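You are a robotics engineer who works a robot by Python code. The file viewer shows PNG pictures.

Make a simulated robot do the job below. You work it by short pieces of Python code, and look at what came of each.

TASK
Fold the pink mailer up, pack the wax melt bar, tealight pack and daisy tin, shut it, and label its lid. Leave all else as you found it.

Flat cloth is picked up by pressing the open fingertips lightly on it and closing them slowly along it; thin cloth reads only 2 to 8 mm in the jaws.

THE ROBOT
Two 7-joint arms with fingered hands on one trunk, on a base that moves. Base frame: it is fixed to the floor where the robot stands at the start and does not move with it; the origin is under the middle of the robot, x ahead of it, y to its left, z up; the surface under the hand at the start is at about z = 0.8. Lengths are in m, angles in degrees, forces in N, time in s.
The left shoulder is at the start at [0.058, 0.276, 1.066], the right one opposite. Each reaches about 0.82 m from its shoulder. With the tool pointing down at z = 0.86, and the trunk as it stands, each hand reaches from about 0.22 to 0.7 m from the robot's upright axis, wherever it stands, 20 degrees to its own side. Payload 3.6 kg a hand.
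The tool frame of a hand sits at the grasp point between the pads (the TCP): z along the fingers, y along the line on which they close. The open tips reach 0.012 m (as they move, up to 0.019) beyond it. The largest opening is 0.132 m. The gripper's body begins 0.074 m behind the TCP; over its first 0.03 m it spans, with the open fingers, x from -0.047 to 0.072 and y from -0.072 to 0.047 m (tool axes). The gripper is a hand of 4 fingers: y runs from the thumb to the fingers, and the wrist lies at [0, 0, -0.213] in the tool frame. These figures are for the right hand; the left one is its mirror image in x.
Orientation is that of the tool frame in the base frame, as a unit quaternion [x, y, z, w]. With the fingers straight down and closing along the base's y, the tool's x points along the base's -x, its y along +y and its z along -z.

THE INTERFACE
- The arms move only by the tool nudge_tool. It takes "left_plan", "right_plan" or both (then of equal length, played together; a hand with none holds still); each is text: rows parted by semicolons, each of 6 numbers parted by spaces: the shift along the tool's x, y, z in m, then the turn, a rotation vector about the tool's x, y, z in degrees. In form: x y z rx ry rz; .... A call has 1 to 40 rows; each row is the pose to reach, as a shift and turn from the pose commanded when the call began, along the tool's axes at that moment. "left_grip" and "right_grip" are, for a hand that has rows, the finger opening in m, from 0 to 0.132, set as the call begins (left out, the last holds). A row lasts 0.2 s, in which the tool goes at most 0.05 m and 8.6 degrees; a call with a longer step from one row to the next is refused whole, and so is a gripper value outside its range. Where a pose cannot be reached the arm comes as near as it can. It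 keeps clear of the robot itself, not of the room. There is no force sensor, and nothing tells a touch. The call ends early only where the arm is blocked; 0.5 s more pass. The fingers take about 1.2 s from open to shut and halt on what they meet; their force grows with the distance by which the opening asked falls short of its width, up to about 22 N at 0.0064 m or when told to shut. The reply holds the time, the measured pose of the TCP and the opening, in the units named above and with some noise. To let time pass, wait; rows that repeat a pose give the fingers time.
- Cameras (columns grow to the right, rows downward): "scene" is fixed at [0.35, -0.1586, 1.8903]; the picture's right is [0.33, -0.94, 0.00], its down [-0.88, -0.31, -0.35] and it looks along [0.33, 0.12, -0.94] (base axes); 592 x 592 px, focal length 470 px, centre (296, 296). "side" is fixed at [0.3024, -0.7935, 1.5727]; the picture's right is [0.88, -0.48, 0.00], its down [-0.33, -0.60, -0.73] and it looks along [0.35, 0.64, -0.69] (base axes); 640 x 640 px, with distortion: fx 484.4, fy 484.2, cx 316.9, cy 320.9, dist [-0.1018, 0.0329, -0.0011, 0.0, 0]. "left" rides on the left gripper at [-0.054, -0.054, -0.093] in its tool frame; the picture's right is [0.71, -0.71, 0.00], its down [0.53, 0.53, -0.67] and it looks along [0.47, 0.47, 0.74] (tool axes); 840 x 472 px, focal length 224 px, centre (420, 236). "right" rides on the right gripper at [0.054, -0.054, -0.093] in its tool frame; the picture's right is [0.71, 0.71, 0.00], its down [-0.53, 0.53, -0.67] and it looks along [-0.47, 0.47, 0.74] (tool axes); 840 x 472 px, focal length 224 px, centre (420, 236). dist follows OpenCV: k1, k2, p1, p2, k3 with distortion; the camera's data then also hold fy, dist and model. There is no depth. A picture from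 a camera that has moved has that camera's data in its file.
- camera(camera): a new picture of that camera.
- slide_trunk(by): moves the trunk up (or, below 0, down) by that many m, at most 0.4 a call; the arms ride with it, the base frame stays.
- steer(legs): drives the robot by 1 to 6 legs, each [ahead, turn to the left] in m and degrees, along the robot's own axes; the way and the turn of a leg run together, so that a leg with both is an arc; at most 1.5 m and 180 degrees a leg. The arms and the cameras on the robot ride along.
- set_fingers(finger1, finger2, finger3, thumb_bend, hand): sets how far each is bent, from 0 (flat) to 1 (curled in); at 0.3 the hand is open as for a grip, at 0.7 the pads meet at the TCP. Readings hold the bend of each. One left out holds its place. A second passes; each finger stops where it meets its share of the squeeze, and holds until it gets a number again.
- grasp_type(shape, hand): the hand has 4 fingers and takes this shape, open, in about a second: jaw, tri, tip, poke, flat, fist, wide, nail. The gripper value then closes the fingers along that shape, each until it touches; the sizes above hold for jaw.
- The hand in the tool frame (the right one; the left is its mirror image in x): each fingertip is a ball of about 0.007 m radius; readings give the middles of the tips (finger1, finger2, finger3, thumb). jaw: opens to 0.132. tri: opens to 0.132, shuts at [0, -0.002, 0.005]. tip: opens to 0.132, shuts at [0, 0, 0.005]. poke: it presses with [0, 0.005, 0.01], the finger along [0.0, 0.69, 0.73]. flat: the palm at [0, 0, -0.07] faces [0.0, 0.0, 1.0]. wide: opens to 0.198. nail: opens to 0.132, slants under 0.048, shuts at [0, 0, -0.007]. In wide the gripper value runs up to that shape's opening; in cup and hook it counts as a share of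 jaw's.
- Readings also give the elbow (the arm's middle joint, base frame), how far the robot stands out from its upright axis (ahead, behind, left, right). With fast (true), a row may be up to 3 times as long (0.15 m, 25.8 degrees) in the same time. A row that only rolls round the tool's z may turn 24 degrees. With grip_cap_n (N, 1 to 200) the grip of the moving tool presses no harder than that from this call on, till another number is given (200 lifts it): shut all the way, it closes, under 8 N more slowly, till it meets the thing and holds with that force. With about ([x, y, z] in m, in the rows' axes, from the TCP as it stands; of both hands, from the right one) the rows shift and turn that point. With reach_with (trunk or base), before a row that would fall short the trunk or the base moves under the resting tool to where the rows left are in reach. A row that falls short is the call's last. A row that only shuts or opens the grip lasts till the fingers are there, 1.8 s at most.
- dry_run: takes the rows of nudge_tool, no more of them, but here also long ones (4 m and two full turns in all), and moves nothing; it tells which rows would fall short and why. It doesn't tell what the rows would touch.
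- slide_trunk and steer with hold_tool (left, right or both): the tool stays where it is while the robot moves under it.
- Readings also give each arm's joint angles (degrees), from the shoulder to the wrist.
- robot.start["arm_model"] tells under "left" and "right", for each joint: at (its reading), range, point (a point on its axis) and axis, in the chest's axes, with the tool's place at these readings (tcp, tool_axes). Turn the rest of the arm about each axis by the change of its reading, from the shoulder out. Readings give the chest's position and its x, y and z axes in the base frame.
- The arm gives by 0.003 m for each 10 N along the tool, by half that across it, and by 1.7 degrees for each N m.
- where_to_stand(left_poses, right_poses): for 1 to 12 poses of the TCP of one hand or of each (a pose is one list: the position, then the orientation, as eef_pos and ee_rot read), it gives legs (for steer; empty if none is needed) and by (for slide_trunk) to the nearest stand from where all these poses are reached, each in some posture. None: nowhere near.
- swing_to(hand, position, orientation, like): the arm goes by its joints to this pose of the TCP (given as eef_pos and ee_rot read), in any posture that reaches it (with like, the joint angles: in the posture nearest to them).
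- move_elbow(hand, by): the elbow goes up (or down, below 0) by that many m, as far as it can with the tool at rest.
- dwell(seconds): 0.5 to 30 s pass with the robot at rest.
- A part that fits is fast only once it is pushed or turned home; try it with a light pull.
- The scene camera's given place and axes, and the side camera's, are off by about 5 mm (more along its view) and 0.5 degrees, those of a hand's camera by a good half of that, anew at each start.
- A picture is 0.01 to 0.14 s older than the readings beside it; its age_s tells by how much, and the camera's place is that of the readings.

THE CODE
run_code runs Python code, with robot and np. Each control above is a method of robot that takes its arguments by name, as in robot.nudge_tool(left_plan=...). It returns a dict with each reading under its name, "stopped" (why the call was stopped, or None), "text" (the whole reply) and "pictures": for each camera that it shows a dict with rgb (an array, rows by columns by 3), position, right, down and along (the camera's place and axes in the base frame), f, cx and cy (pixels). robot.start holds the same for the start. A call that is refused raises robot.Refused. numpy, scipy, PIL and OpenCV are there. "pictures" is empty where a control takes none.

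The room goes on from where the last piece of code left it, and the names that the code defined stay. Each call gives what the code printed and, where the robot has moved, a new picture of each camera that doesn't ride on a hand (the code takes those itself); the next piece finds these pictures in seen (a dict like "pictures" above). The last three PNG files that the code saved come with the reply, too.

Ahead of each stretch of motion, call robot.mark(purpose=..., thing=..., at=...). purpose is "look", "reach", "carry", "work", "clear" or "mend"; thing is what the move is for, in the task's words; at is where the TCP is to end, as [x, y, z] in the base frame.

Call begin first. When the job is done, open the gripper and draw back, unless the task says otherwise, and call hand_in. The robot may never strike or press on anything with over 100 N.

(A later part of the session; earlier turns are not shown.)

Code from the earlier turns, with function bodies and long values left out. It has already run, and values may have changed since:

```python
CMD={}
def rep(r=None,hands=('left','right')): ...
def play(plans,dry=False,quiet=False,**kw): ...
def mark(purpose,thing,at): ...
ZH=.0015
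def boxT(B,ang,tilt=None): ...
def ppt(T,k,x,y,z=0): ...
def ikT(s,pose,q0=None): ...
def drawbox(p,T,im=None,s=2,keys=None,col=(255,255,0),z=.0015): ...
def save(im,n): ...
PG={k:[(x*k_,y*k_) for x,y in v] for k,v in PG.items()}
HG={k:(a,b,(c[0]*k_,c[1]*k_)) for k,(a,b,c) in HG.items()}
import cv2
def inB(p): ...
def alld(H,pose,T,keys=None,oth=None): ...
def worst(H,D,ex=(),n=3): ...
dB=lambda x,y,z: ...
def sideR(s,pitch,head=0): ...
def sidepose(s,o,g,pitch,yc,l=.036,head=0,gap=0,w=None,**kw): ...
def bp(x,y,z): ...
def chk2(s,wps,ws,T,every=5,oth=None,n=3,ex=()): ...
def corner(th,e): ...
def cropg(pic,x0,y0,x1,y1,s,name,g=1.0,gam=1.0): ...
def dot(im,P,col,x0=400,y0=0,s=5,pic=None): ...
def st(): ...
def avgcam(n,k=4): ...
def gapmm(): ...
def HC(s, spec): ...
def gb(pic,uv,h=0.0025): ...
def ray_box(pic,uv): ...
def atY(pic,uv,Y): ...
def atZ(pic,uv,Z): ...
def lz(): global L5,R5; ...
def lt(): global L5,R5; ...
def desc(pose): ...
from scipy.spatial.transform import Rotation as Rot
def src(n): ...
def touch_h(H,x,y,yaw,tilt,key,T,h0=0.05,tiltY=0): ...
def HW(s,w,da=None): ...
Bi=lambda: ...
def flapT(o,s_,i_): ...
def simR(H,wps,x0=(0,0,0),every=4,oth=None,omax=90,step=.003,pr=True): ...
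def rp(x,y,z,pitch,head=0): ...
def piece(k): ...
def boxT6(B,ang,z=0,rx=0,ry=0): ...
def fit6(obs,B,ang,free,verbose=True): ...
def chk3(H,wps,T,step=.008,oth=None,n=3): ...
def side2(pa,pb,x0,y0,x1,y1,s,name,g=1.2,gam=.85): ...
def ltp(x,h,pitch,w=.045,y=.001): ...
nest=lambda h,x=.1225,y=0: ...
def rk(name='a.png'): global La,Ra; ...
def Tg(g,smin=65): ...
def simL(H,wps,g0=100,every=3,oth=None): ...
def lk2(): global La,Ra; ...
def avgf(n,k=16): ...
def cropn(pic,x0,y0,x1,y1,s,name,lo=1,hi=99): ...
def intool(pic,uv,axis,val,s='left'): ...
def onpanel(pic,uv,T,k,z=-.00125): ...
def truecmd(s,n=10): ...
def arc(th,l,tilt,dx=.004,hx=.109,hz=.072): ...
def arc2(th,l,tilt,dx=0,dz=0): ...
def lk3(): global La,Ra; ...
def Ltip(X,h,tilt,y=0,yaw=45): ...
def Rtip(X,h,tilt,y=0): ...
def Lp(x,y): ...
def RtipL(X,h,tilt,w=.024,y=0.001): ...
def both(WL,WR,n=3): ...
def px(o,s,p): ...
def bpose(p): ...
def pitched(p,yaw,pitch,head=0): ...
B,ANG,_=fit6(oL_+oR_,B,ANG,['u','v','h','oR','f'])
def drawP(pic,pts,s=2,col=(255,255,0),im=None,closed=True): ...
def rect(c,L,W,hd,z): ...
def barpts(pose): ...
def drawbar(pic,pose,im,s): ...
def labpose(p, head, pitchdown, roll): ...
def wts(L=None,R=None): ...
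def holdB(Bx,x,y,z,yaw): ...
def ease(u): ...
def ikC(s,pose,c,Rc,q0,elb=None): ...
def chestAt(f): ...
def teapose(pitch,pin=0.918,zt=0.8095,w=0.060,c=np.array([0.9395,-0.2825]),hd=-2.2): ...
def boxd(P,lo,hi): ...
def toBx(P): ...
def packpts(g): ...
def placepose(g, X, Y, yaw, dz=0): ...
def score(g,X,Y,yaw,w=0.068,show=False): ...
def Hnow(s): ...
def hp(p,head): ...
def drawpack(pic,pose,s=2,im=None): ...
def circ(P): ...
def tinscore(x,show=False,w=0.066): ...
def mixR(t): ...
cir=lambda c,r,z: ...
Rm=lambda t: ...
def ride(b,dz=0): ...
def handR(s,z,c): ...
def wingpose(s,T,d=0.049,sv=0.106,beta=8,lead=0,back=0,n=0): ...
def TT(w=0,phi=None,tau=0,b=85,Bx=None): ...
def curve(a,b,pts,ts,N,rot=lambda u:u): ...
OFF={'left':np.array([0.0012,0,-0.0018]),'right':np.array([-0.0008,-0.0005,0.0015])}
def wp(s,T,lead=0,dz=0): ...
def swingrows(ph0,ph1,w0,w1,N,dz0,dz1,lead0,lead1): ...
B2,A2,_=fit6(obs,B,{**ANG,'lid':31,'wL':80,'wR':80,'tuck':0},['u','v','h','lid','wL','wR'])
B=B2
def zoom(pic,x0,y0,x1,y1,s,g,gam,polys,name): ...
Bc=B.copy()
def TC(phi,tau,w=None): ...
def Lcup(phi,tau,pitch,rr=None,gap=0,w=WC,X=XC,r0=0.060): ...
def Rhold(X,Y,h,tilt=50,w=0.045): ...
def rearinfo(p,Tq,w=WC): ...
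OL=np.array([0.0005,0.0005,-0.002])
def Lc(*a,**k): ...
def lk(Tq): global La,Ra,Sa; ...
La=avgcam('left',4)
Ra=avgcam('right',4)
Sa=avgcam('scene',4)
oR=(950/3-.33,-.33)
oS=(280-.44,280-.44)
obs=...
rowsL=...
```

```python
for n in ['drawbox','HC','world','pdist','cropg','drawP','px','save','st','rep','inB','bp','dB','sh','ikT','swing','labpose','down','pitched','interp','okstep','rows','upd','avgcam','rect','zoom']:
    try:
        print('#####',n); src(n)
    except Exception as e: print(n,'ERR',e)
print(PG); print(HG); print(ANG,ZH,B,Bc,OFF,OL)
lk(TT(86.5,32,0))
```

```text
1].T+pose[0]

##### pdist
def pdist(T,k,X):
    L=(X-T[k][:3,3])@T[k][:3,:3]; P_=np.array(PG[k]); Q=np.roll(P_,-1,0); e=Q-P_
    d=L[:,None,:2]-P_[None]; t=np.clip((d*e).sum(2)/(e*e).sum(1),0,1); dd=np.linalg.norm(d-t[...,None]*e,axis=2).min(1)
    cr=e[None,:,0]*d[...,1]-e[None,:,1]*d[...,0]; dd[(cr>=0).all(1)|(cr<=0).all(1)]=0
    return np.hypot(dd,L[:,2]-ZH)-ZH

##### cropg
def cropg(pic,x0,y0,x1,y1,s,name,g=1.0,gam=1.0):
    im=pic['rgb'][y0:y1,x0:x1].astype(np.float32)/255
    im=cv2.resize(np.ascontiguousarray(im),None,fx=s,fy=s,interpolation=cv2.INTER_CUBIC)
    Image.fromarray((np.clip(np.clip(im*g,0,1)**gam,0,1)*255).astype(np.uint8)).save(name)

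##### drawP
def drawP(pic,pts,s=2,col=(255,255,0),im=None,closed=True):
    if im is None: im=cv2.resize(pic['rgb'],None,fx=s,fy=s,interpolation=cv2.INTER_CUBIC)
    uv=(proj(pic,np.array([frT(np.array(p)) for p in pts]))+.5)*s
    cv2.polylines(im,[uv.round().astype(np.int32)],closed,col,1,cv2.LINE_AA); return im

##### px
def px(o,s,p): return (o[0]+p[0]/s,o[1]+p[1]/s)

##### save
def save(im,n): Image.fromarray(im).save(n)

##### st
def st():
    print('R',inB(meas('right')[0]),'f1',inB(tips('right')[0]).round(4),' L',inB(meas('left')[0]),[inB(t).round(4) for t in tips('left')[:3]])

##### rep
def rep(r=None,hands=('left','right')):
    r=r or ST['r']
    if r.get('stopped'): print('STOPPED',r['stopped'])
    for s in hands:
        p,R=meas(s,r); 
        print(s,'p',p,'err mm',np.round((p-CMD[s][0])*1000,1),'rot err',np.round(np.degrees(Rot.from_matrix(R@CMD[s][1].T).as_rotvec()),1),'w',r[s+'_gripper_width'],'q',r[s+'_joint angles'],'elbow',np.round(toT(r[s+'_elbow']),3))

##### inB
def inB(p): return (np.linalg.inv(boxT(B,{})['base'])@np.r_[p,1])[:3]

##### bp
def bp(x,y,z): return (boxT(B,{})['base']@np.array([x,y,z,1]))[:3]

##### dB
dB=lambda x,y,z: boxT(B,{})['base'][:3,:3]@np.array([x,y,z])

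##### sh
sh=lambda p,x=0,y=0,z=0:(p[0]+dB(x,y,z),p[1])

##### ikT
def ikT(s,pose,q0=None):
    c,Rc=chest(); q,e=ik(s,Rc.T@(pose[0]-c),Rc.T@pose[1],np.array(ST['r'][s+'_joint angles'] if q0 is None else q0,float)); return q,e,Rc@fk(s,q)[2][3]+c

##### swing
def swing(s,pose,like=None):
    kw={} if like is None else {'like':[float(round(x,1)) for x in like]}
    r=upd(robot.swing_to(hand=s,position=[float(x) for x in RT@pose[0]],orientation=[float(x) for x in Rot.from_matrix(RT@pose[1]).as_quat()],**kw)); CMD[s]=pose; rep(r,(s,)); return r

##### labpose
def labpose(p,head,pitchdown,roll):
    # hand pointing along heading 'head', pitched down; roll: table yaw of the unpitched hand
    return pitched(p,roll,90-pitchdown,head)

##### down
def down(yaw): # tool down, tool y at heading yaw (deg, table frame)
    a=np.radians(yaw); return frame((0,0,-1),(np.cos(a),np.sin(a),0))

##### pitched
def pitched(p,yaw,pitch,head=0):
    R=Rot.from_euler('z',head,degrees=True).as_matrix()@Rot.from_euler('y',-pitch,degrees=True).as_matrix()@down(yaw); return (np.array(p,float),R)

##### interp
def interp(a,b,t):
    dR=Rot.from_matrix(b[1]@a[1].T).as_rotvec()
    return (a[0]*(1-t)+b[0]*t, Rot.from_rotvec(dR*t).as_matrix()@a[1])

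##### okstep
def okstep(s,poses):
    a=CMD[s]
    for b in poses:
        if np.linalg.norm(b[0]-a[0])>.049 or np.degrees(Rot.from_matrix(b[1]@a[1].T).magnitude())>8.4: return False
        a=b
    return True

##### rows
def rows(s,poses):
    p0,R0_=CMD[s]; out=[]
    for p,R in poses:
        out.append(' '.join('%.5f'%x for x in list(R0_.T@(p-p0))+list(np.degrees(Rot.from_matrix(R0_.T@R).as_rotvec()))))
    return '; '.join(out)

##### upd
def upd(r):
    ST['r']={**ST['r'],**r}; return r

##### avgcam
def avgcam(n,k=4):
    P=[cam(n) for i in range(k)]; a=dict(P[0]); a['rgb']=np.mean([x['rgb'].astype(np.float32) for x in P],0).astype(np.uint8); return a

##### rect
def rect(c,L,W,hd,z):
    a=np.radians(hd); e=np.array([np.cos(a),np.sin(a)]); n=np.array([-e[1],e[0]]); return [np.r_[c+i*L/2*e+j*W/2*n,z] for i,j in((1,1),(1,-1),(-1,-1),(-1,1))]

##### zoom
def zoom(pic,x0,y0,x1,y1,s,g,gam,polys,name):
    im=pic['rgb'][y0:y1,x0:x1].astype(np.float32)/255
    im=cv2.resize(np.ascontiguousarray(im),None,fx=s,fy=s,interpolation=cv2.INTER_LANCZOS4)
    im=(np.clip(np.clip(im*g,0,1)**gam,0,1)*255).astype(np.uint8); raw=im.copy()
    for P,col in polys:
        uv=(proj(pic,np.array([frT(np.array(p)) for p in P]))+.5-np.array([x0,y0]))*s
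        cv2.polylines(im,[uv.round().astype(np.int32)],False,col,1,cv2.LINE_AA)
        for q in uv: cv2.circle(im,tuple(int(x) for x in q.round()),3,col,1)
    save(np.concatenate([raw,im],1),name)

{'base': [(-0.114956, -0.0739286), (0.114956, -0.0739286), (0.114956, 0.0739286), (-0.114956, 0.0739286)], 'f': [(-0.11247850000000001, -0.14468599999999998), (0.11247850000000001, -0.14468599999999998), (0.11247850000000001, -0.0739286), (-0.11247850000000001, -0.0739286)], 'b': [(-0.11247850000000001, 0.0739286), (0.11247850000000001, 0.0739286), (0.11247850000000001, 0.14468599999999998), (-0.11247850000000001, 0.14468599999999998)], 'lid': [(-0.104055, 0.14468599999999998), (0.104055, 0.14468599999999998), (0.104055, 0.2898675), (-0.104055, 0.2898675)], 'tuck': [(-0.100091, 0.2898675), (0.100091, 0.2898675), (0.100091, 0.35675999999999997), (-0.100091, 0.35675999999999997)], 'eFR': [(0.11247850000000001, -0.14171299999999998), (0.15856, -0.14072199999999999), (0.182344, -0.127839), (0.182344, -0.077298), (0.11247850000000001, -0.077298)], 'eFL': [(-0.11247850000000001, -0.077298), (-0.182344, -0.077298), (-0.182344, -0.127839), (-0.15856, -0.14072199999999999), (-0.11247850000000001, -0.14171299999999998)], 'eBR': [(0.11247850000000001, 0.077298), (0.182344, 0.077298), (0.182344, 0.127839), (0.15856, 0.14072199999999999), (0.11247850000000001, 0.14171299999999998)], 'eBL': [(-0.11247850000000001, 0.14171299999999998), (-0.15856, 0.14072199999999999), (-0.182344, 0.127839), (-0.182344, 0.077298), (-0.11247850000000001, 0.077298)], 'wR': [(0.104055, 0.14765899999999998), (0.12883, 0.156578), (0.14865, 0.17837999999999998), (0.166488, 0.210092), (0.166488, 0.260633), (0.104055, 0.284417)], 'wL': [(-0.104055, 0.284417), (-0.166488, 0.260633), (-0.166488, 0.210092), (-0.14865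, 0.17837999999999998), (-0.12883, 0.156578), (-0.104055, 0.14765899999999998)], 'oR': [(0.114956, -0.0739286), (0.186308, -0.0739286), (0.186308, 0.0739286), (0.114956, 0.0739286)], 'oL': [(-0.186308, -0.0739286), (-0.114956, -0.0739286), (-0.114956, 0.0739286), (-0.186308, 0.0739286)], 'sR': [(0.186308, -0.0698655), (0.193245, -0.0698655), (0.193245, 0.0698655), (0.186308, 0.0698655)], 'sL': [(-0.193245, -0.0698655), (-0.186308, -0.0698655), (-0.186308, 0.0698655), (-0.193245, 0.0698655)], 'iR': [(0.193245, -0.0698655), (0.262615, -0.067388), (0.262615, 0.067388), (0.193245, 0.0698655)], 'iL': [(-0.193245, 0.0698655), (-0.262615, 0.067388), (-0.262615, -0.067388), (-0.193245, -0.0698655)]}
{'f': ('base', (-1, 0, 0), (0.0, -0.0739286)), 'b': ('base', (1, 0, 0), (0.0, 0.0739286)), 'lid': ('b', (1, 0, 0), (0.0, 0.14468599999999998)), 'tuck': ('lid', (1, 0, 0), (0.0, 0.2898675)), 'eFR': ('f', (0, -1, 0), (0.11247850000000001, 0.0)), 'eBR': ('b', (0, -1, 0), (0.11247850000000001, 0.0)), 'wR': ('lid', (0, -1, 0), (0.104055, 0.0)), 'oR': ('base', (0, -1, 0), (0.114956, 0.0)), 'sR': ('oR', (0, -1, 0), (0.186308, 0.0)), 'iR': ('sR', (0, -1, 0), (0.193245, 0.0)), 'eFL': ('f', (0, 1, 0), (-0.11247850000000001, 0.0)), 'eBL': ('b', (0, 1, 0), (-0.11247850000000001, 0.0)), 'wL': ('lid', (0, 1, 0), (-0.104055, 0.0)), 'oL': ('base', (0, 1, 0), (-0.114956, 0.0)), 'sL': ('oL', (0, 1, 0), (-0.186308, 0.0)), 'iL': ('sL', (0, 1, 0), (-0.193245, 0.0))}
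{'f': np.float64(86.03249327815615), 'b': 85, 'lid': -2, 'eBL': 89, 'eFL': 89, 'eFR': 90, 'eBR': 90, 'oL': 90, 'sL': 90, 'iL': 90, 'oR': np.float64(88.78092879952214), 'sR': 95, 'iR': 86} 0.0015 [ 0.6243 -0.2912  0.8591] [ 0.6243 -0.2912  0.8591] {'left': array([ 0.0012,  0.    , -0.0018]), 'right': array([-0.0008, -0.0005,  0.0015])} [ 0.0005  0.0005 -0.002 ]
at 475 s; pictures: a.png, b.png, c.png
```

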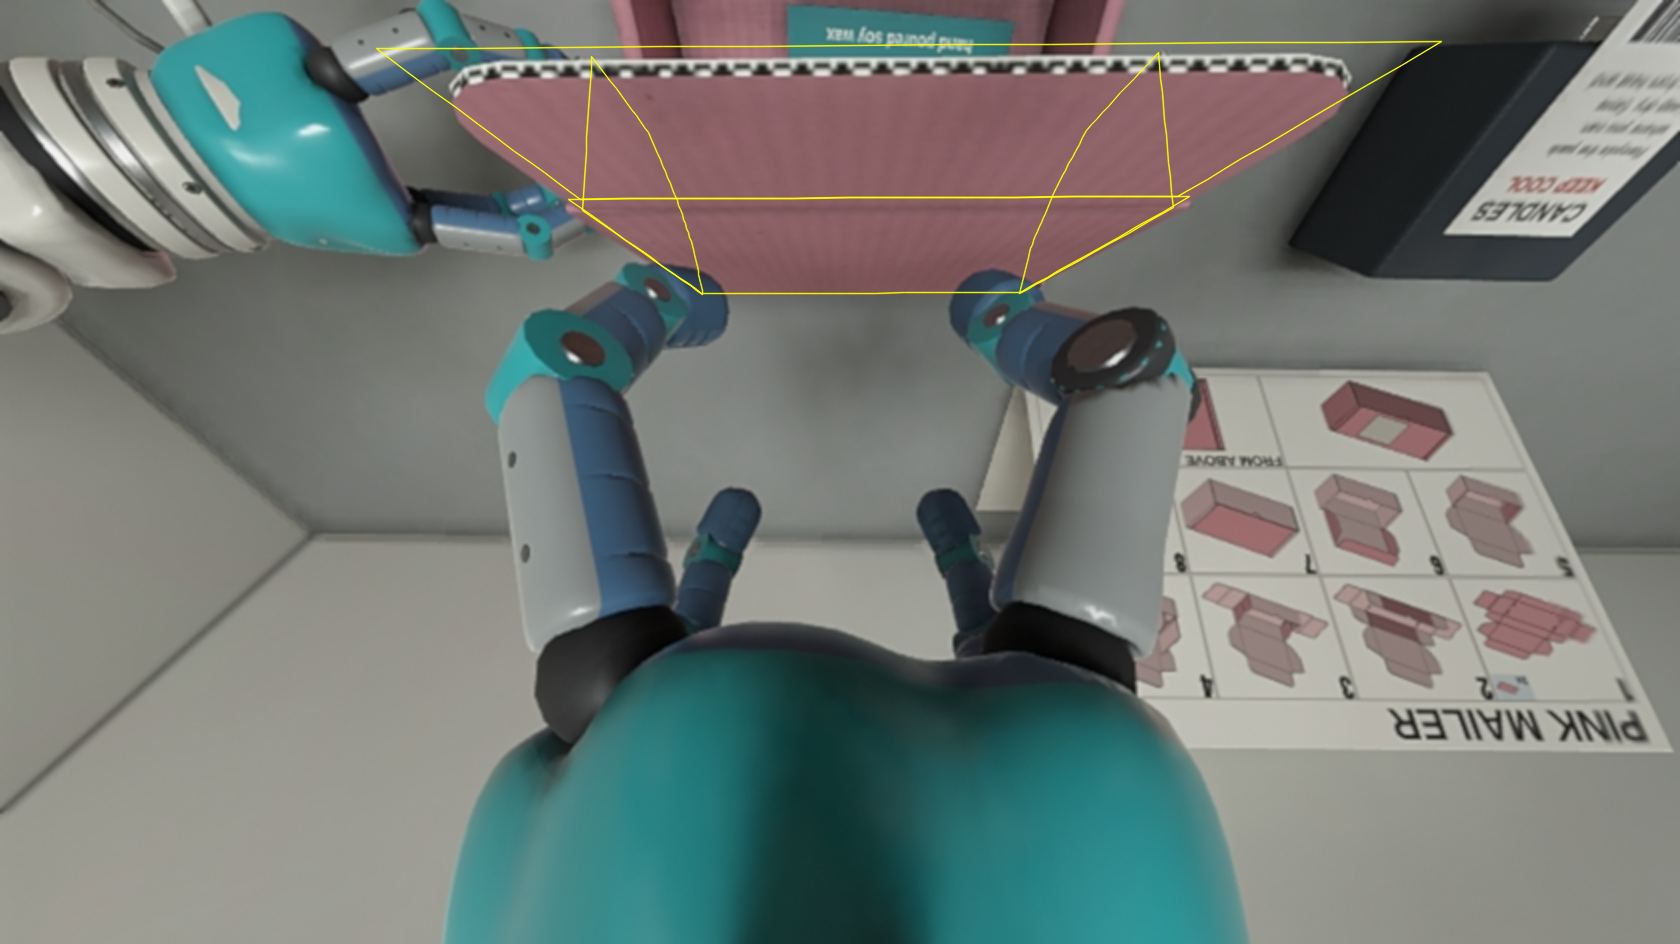

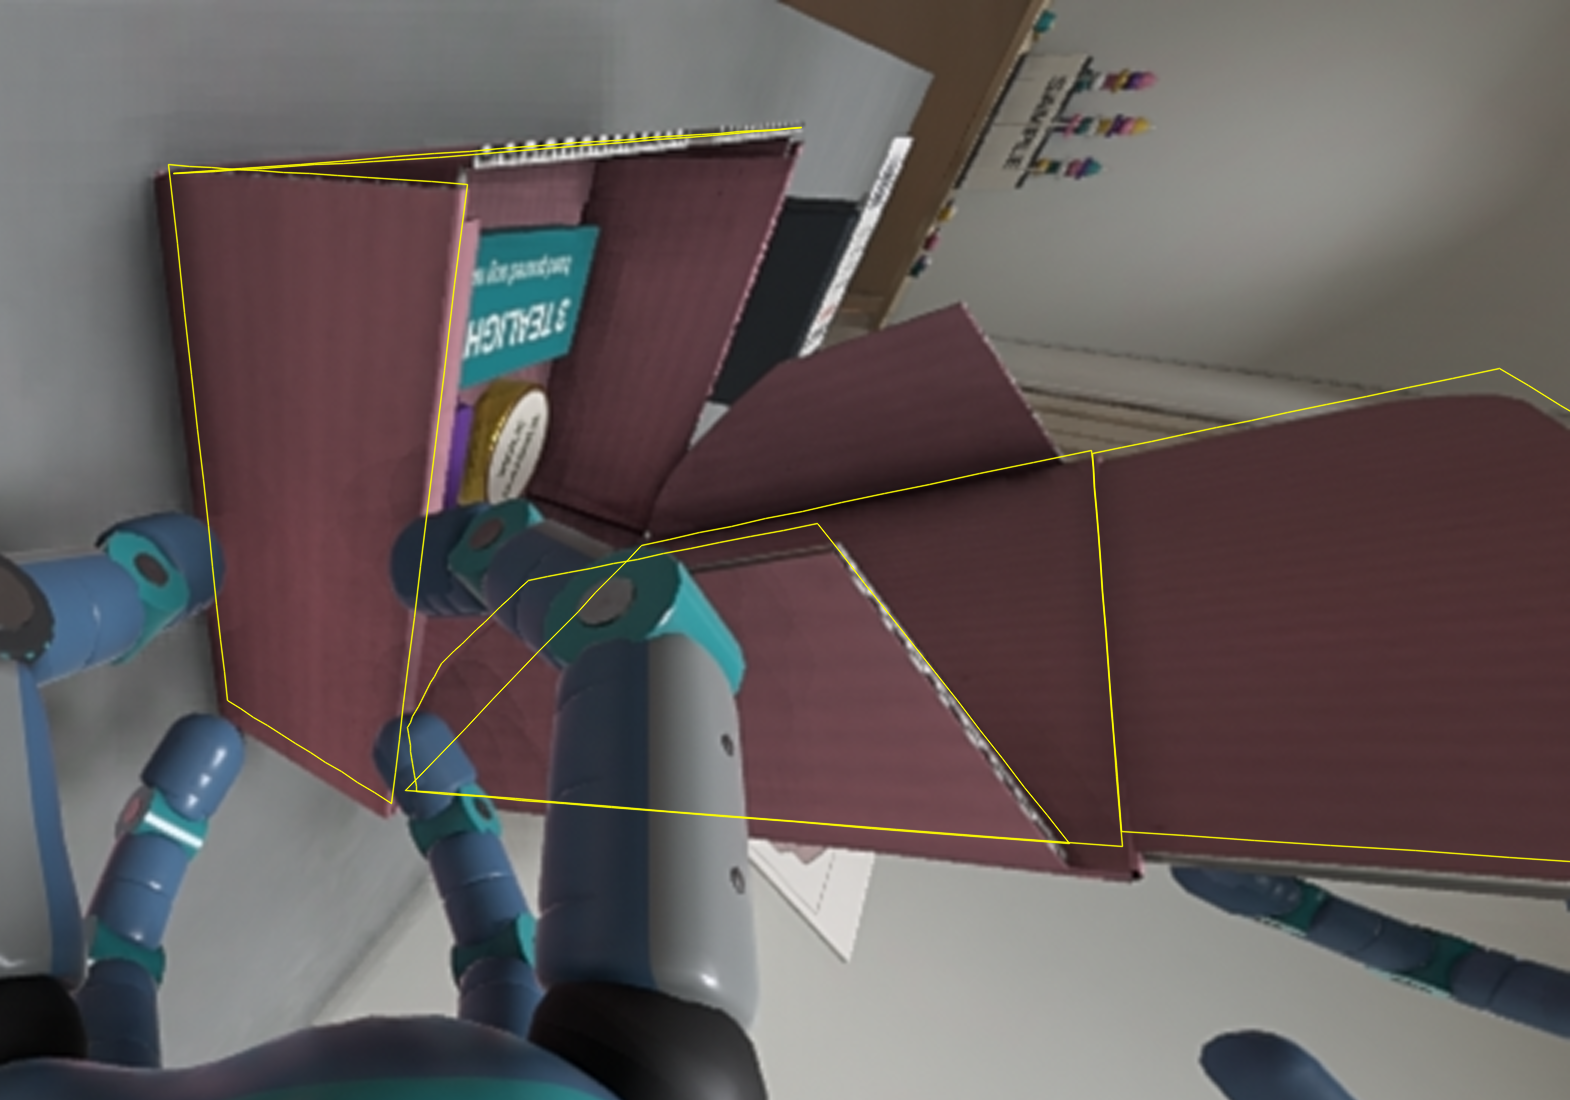

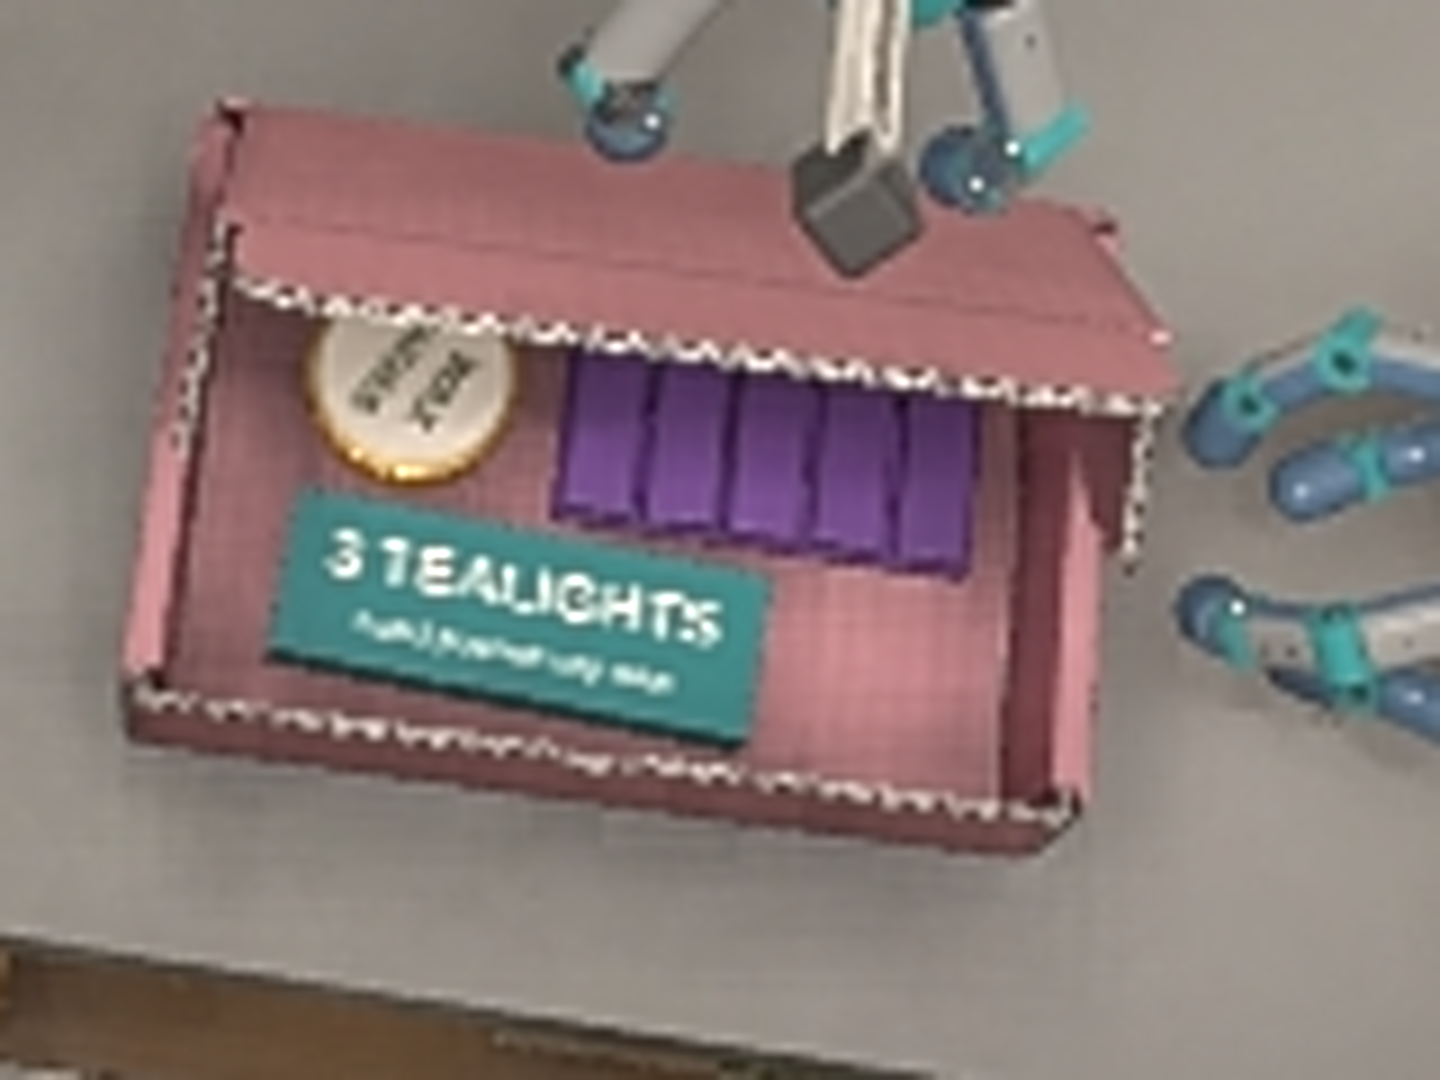

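```python
o=(950/3,0)
obs=[(La,'lid',(0.104055,0.2898675),(567/2-.5,207/2-.5)),(La,'lid',(-0.104055,0.2898675),(1190/2-.5,204/2-.5)),
(Ra,'lid',(0.104055,0.2898675),px(o,3,(1136,876))),(Ra,'wR',(0.166488,0.260633),px(o,3,(838,545))),(Ra,'wL',(-0.166488,0.260633),px(o,3,(962,303))),
(Ra,'oR',(0.186308,-0.0739286),px(o,3,(462,180))),(Ra,'oR',(0.186308,0.0739286),px(o,3,(390,812))),(Ra,'base',(0.114956,-0.0739286),px(o,3,(160,175))),
(Ra,'f',(-0.1124785,-0.144686),px(o,3,(803,130))),
(Sa,'f',(-0.1124785,-0.144686),px((280,280),9,(128,688))),(Sa,'f',(0.1124785,-0.144686),px((280,280),9,(1078,808))),(Sa,'lid',(0.104055,0.2898675),px((280,280),9,(1166,338))),(Sa,'lid',(-0.104055,0.2898675),px((280,280),9,(232,222)))]
a0={**ANG,'b':85,'lid':37,'wL':86,'wR':86,'tuck':0}
Bn,An,en=fit6(obs,Bc,a0,['u','v','h','lid','wL','wR'])
print(Bn,An)
Tn=boxT(Bn,An)
save(drawbox(La,Tn,keys=['lid','tuck','wL','wR','f']),'a.png'); save(drawbox(Ra,Tn,s=3,keys=['lid','tuck','wR','wL','f','oR'])[0:1100,950:2520],'b.png')
rep(); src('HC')
```

```text
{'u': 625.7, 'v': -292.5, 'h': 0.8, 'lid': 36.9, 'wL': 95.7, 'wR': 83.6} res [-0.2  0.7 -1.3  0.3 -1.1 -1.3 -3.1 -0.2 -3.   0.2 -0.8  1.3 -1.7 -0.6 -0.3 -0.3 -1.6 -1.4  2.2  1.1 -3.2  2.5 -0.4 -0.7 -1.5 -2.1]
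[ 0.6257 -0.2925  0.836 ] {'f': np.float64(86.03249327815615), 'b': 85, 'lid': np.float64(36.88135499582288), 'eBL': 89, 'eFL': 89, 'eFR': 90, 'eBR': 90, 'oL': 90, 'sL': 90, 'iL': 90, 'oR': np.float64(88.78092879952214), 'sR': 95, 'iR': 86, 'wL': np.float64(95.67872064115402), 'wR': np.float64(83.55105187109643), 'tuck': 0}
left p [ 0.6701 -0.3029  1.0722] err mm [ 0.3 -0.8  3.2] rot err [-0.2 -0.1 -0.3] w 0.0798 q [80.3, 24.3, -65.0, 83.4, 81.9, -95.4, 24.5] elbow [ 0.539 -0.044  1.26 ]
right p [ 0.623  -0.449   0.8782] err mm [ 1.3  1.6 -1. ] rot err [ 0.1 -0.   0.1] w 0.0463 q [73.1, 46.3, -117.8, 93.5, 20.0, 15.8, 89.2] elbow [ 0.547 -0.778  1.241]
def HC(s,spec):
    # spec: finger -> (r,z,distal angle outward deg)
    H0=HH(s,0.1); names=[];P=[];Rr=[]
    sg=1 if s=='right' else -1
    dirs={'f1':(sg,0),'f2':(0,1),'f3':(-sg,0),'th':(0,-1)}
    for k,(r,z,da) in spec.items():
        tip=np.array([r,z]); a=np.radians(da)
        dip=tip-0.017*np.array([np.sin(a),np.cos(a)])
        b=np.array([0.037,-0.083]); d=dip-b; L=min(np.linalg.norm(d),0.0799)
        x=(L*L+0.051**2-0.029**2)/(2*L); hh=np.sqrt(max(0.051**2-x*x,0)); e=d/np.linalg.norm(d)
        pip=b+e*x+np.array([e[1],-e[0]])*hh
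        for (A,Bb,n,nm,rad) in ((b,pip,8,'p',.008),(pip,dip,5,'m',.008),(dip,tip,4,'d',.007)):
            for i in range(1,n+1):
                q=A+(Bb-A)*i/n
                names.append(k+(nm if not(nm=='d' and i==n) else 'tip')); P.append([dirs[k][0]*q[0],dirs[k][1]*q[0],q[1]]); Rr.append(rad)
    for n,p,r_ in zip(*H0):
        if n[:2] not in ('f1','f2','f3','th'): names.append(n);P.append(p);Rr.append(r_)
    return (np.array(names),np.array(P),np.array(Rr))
at 475 s; pictures: a.png, b.png
```

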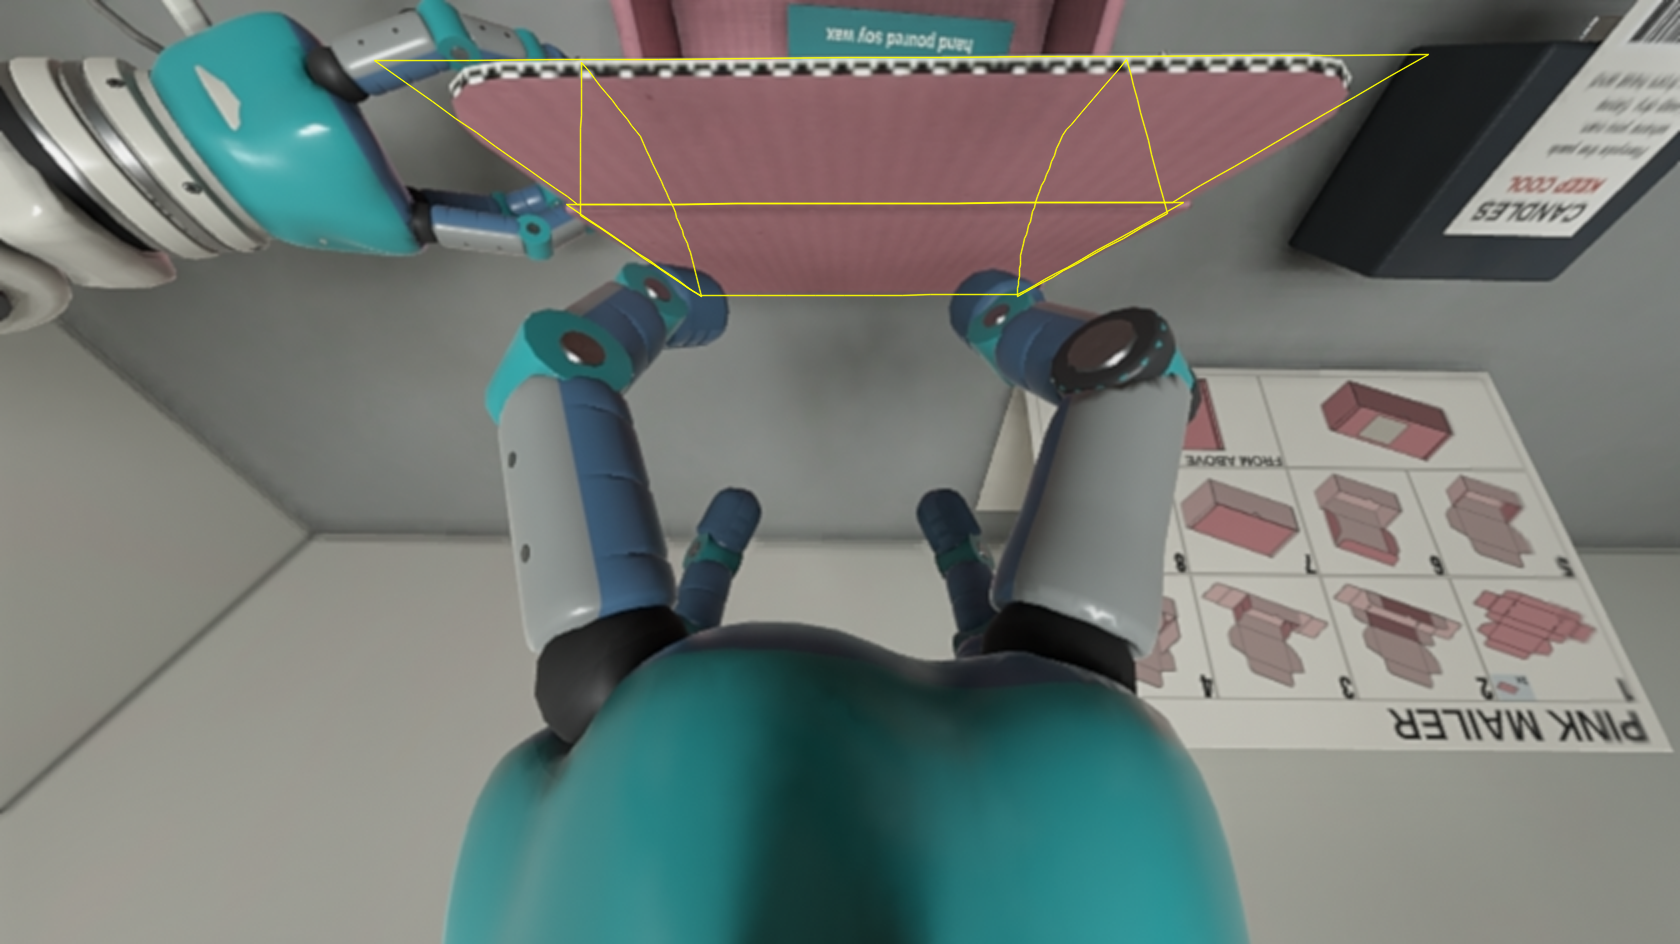

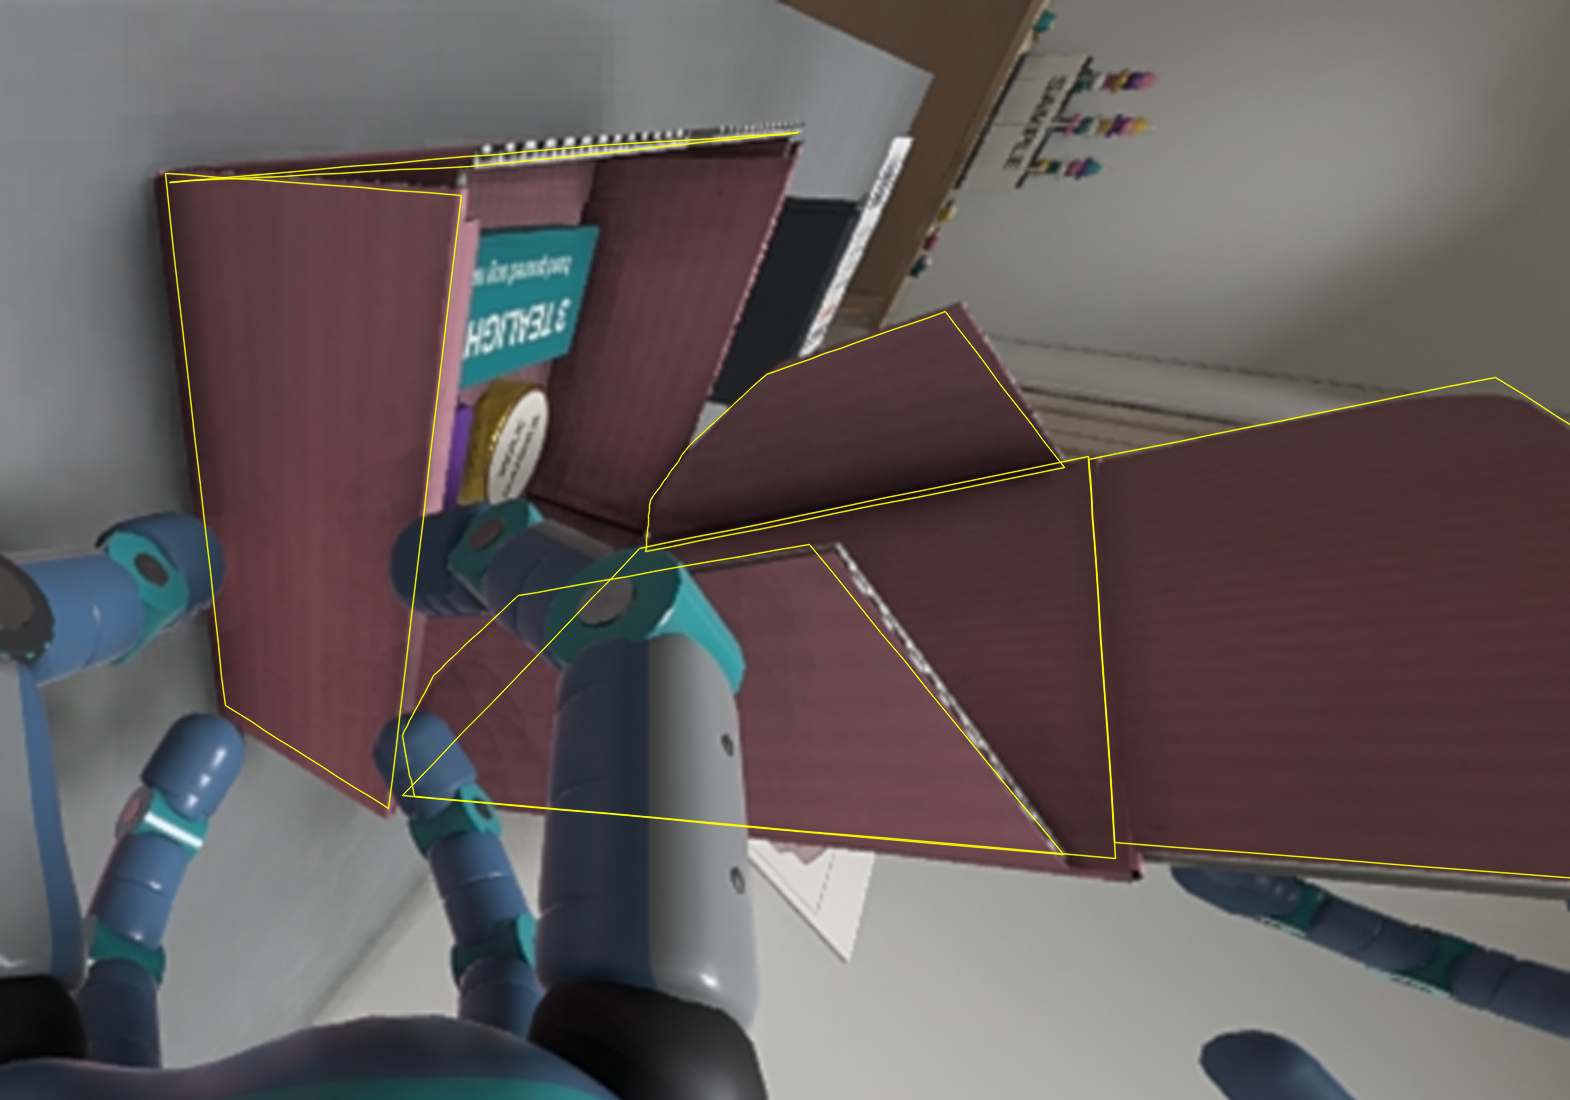

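```python
B=Bc=np.array([0.6250,-0.2920,0.85])
def Rp(pitch,roll,head=0):
    # hand pointing down, pitched about box X (fingers toward +Y); roll: 0 camera front, 90 camera left, 180 back, -90 right
    z=dB(0,np.sin(np.radians(pitch)),-np.cos(np.radians(pitch))); f=dB(0,-np.cos(np.radians(pitch)),-np.sin(np.radians(pitch))); l=dB(-1,0,0)
    c=f*np.cos(np.radians(roll))+l*np.sin(np.radians(roll))
    return handR('left',z,c)
def Lpin(phi,tau,lag=0,r=0.048,X=-0.02,roll=90,back=0):
    Tq=TC(phi,tau); P=ppt(Tq,'tuck',X,0.2898675+r+back,0); R=Rp(phi+tau-lag,roll)
    return (P-R@np.array([0,0,.005]),R)
print(np.degrees(Rot.from_matrix(Rp(0,0)@CMD['left'][1].T).as_rotvec()))
print(inB(ppt(TC(32,0),'tuck',0,0.2898675)),inB(ppt(TC(32,0),'tuck',0,0.35676)), inB(CMD['left'][0]))
am=robot.start['arm_model']['left']; 
try: print([j['range'] for j in am['joints']])
except Exception as e: print(am.keys())
Hs=HW('left',0.010)
for roll in (0,90,180):
  for X in (-0.035,0.0):
    print('roll',roll,'X',X); q=None
    for phi,tau,lag in [(32,0,0),(32,20,0),(32,40,0),(31,60,0),(30,80,5),(29,95,12),(29,105,20)]:
        p=Lpin(phi,tau,lag,X=X,roll=roll); q,e,el=ikT('left',p,q)
        print('  ',phi,tau,lag,inB(p[0]).round(3),np.round(q),np.round(e,3),'el',el.round(2),worst(Hs,alld(Hs,p,TC(phi,tau)),ex=[(k+'tip','tuck') for k in('f1','f2','f3','th')],n=3))
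```

```text
[ 0.      0.     -0.0091]
[0.     0.0032 0.1951] [ 0.     -0.0323  0.2518] [0.0107 0.0447 0.269 ]
dict_keys(['at', 'range', 'point', 'axis', 'slides', 'tcp', 'tool_axes'])
roll 0 X -0.035
   32 0 0 [-0.035 -0.025  0.24 ] [ 68.  35. -73. 128.  42. -98.  52.] 0.013 el [0.51 0.03 1.21] [(2, 'thd', 'tuck'), (40, 'f2tip', 'lid'), (73, 'f3tip', 'wL')]
   32 20 0 [-0.035 -0.039  0.228] [  65.   31.  -88.  134.   12. -106.   61.] 0.008 el [0.5  0.02 1.18] [(2, 'f3d', 'tuck'), (40, 'f2tip', 'lid'), (72, 'thtip', 'wL')]
   32 40 0 [-0.035 -0.047  0.211] [  60.   26. -103.  129.  -19. -114.   64.] 0.01 el [ 0.49 -0.    1.14] [(2, 'f1d', 'tuck'), (40, 'f2tip', 'lid'), (70, 'thm', 'wL')]
   31 60 0 [-0.035 -0.048  0.196] [  51.   23. -109.  115.  -46. -114.   62.] 0.007 el [ 0.46 -0.01  1.09] [(2, 'f3d', 'tuck'), (40, 'f2tip', 'lid'), (59, 'cam', 'f')]
   30 80 5 [-0.035 -0.042  0.18 ] [  47.   20. -112.  100.  -60. -114.   67.] 0.004 el [ 0.44 -0.02  1.07] [(2, 'f1d', 'tuck'), (21, 'cam', 'f'), (40, 'f2tip', 'lid')]
   29 95 12 [-0.035 -0.035  0.17 ] [  45.   17. -112.   90.  -65. -114.   71.] 0.003 el [ 0.43 -0.03  1.06] [(0, 'cam', 'f'), (1, 'f1d', 'tuck'), (35, 'cam', 'table')]
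   29 105 20 [-0.035 -0.029  0.164] [  45.   16. -112.   86.  -65. -114.   74.] 0.001 el [ 0.43 -0.04  1.06] [(-8, 'cam', 'f'), (0, 'f1d', 'tuck'), (26, 'cam', 'base')]
roll 0 X 0.0
   32 0 0 [ 0.    -0.025  0.24 ] [ 71.  29. -75. 123.  43. -99.  54.] 0.012 el [ 0.52 -0.01  1.21] [(2, 'thd', 'tuck'), (40, 'f2tip', 'lid'), (101, 'f2m', 'wR')]
   32 20 0 [ 0.    -0.039  0.228] [  69.   25.  -90.  129.   16. -108.   65.] 0.007 el [ 0.52 -0.02  1.19] [(2, 'f3d', 'tuck'), (40, 'f2tip', 'lid'), (100, 'f1m', 'wR')]
   32 40 0 [ 0.    -0.047  0.211] [  57.   20.  -99.  124.  -20. -114.   58.] 0.019 el [ 0.48 -0.03  1.12] [(2, 'f1d', 'tuck'), (40, 'f2tip', 'lid'), (97, 'f1m', 'wR')]
   31 60 0 [ 0.    -0.048  0.196] [  51.   17. -107.  111.  -45. -114.   60.] 0.006 el [ 0.46 -0.04  1.08] [(2, 'f3d', 'tuck'), (40, 'f2tip', 'lid'), (59, 'cam', 'f')]
   30 80 5 [-0.    -0.042  0.18 ] [  47.   14. -111.   96.  -58. -114.   66.] 0.004 el [ 0.44 -0.05  1.07] [(2, 'f1d', 'tuck'), (21, 'cam', 'f'), (40, 'f2tip', 'lid')]
   29 95 12 [ 0.    -0.035  0.17 ] [  46.   11. -112.   86.  -62. -114.   70.] 0.003 el [ 0.43 -0.06  1.06] [(0, 'cam', 'f'), (1, 'f1d', 'tuck'), (35, 'cam', 'table')]
   29 105 20 [ 0.    -0.029  0.164] [  45.   10. -112.   81.  -63. -114.   73.] 0.001 el [ 0.43 -0.07  1.05] [(-8, 'cam', 'f'), (0, 'f1d', 'tuck'), (26, 'cam', 'base')]
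roll 90 X -0.035
   32 0 0 [-0.035 -0.025  0.24 ] [ 87.  38. -92. 128.  50. -83. -23.] 0.011 el [0.53 0.01 1.31] [(2, 'f1d', 'tuck'), (40, 'f3tip', 'lid'), (73, 'f1tip', 'wL')]
   32 20 0 [-0.035 -0.039  0.228] [  83.   30. -103.  134.   22. -101.   -9.] 0.008 el [ 0.53 -0.02  1.27] [(2, 'thd', 'tuck'), (40, 'f3tip', 'lid'), (72, 'f1tip', 'wL')]
   32 40 0 [-0.035 -0.047  0.211] [  95.    7. -129.  128.   19. -114.   23.] 0.033 el [ 0.54 -0.15  1.29] [(2, 'f2d', 'tuck'), (40, 'f3tip', 'lid'), (70, 'f1m', 'wL')]
   31 60 0 [-0.035 -0.048  0.196] [ 104.  -22. -146.  114.   44. -114.   53.] 14.886 el [ 0.47 -0.29  1.28] [(2, 'thd', 'tuck'), (40, 'f3tip', 'lid'), (61, 'f1m', 'wL')]
   30 80 5 [-0.035 -0.042  0.18 ] [ 102.  -22. -146.  107.   46. -114.   50.] 57.692 el [ 0.47 -0.28  1.27] [(2, 'f2d', 'tuck'), (40, 'f3tip', 'lid'), (51, 'f1m', 'wL')]
   29 95 12 [-0.035 -0.035  0.17 ] [ 100.  -22. -146.  102.   46. -114.   48.] 79.369 el [ 0.48 -0.28  1.26] [(1, 'f2d', 'tuck'), (28, 'palm', 'f'), (38, 'thtip', 'lid')]
   29 105 20 [-0.035 -0.029  0.164] [  99.  -22. -146.  100.   46. -114.   46.] 86.299 el [ 0.48 -0.28  1.25] [(0, 'f2d', 'tuck'), (16, 'palm', 'f'), (37, 'f3tip', 'lid')]
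roll 90 X 0.0
   32 0 0 [ 0.    -0.025  0.24 ] [ 89.  31. -92. 123.  52. -84. -22.] 0.01 el [ 0.54 -0.02  1.31] [(2, 'f1d', 'tuck'), (40, 'f3tip', 'lid'), (101, 'f1m', 'wL')]
   32 20 0 [ 0.    -0.039  0.228] [  86.   23. -103.  129.   27. -101.   -7.] 0.008 el [ 0.54 -0.06  1.27] [(2, 'thd', 'tuck'), (40, 'f3tip', 'lid'), (100, 'f1m', 'wL')]
   32 40 0 [ 0.    -0.047  0.211] [  93.    5. -124.  123.   20. -114.   18.] 0.021 el [ 0.53 -0.16  1.28] [(2, 'f2d', 'tuck'), (40, 'f3tip', 'lid'), (97, 'f1m', 'wL')]
   31 60 0 [ 0.    -0.048  0.196] [ 103.  -22. -144.  110.   41. -114.   47.] 10.07 el [ 0.47 -0.29  1.27] [(2, 'thd', 'tuck'), (40, 'f3tip', 'lid'), (86, 'f1p', 'f')]
   30 80 5 [-0.    -0.042  0.18 ] [  99.  -22. -146.  102.   40. -114.   44.] 50.8 el [ 0.48 -0.28  1.26] [(2, 'f2d', 'tuck'), (40, 'f3tip', 'lid'), (53, 'palm', 'f')]
   29 95 12 [ 0.    -0.035  0.17 ] [  97.  -22. -146.   97.   39. -114.   41.] 71.18 el [ 0.48 -0.28  1.25] [(1, 'f2d', 'tuck'), (28, 'palm', 'f'), (38, 'thtip', 'lid')]
   29 105 20 [ 0.    -0.029  0.164] [  95.  -22. -146.   94.   39. -114.   39.] 77.04 el [ 0.48 -0.27  1.24] [(0, 'f2d', 'tuck'), (16, 'palm', 'f'), (37, 'f3tip', 'lid')]
roll 180 X -0.035
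   32 0 0 [-0.035 -0.025  0.24 ] [ 108.   33. -112.  127.   54.  -65.  -99.] 0.023 el [ 0.52 -0.04  1.41] [(2, 'f2d', 'tuck'), (40, 'thtip', 'lid'), (73, 'f1tip', 'wL')]
   32 20 0 [-0.035 -0.039  0.228] [ 102.   22. -118.  133.   31.  -90.  -79.] 0.01 el [ 0.54 -0.08  1.35] [(2, 'f1d', 'tuck'), (40, 'thtip', 'lid'), (72, 'f2tip', 'wL')]
   32 40 0 [-0.035 -0.047  0.211] [  95.    7. -129.  128.   19. -114.  -67.] 0.009 el [ 0.54 -0.15  1.29] [(2, 'f3d', 'tuck'), (40, 'thtip', 'lid'), (70, 'f2m', 'wL')]
   31 60 0 [-0.035 -0.048  0.196] [ 104.  -22. -146.  114.   44. -114.  -37.] 14.901 el [ 0.47 -0.29  1.28] [(2, 'f1d', 'tuck'), (40, 'thtip', 'lid'), (61, 'f2m', 'wL')]
   30 80 5 [-0.035 -0.042  0.18 ] [ 102.  -22. -146.  107.   46. -114.  -40.] 57.704 el [ 0.47 -0.28  1.27] [(2, 'f3d', 'tuck'), (40, 'thtip', 'lid'), (51, 'f2m', 'wL')]
   29 95 12 [-0.035 -0.035  0.17 ] [ 100.  -22. -146.  102.   46. -114.  -42.] 79.381 el [ 0.48 -0.28  1.26] [(1, 'f3d', 'tuck'), (28, 'palm', 'f'), (38, 'f1tip', 'lid')]
   29 105 20 [-0.035 -0.029  0.164] [  99.  -22. -146.  100.   46. -114.  -44.] 86.311 el [ 0.48 -0.28  1.25] [(0, 'f3d', 'tuck'), (16, 'palm', 'f'), (37, 'thtip', 'lid')]
roll 180 X 0.0
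   32 0 0 [ 0.    -0.025  0.24 ] [ 107.   28. -108.  123.   57.  -68. -100.] 0.022 el [ 0.53 -0.07  1.39] [(2, 'f2d', 'tuck'), (40, 'thtip', 'lid'), (101, 'f1m', 'wL')]
   32 20 0 [ 0.    -0.039  0.228] [ 103.   17. -115.  128.   35.  -90.  -80.] 0.009 el [ 0.54 -0.12  1.35] [(2, 'f1d', 'tuck'), (40, 'thtip', 'lid'), (100, 'f2m', 'wL')]
   32 40 0 [ 0.    -0.047  0.211] [  96.    3. -125.  123.   23. -113.  -69.] 0.006 el [ 0.53 -0.17  1.29] [(2, 'f3d', 'tuck'), (40, 'thtip', 'lid'), (97, 'f2m', 'wL')]
   31 60 0 [ 0.    -0.048  0.196] [ 103.  -22. -144.  110.   41. -114.  -43.] 10.075 el [ 0.47 -0.29  1.27] [(2, 'f1d', 'tuck'), (40, 'thtip', 'lid'), (86, 'f2p', 'f')]
   30 80 5 [-0.    -0.042  0.18 ] [  99.  -22. -146.  102.   40. -114.  -46.] 50.806 el [ 0.48 -0.28  1.26] [(2, 'f3d', 'tuck'), (40, 'thtip', 'lid'), (53, 'palm', 'f')]
   29 95 12 [ 0.    -0.035  0.17 ] [  97.  -22. -146.   97.   39. -114.  -49.] 71.188 el [ 0.48 -0.28  1.25] [(1, 'f3d', 'tuck'), (28, 'palm', 'f'), (38, 'f1tip', 'lid')]
   29 105 20 [ 0.    -0.029  0.164] [  95.  -22. -146.   94.   39. -114.  -51.] 77.048 el [ 0.48 -0.27  1.24] [(0, 'f3d', 'tuck'), (16, 'palm', 'f'), (37, 'thtip', 'lid')]
at 475 s; pictures: none, as the robot has not moved
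```

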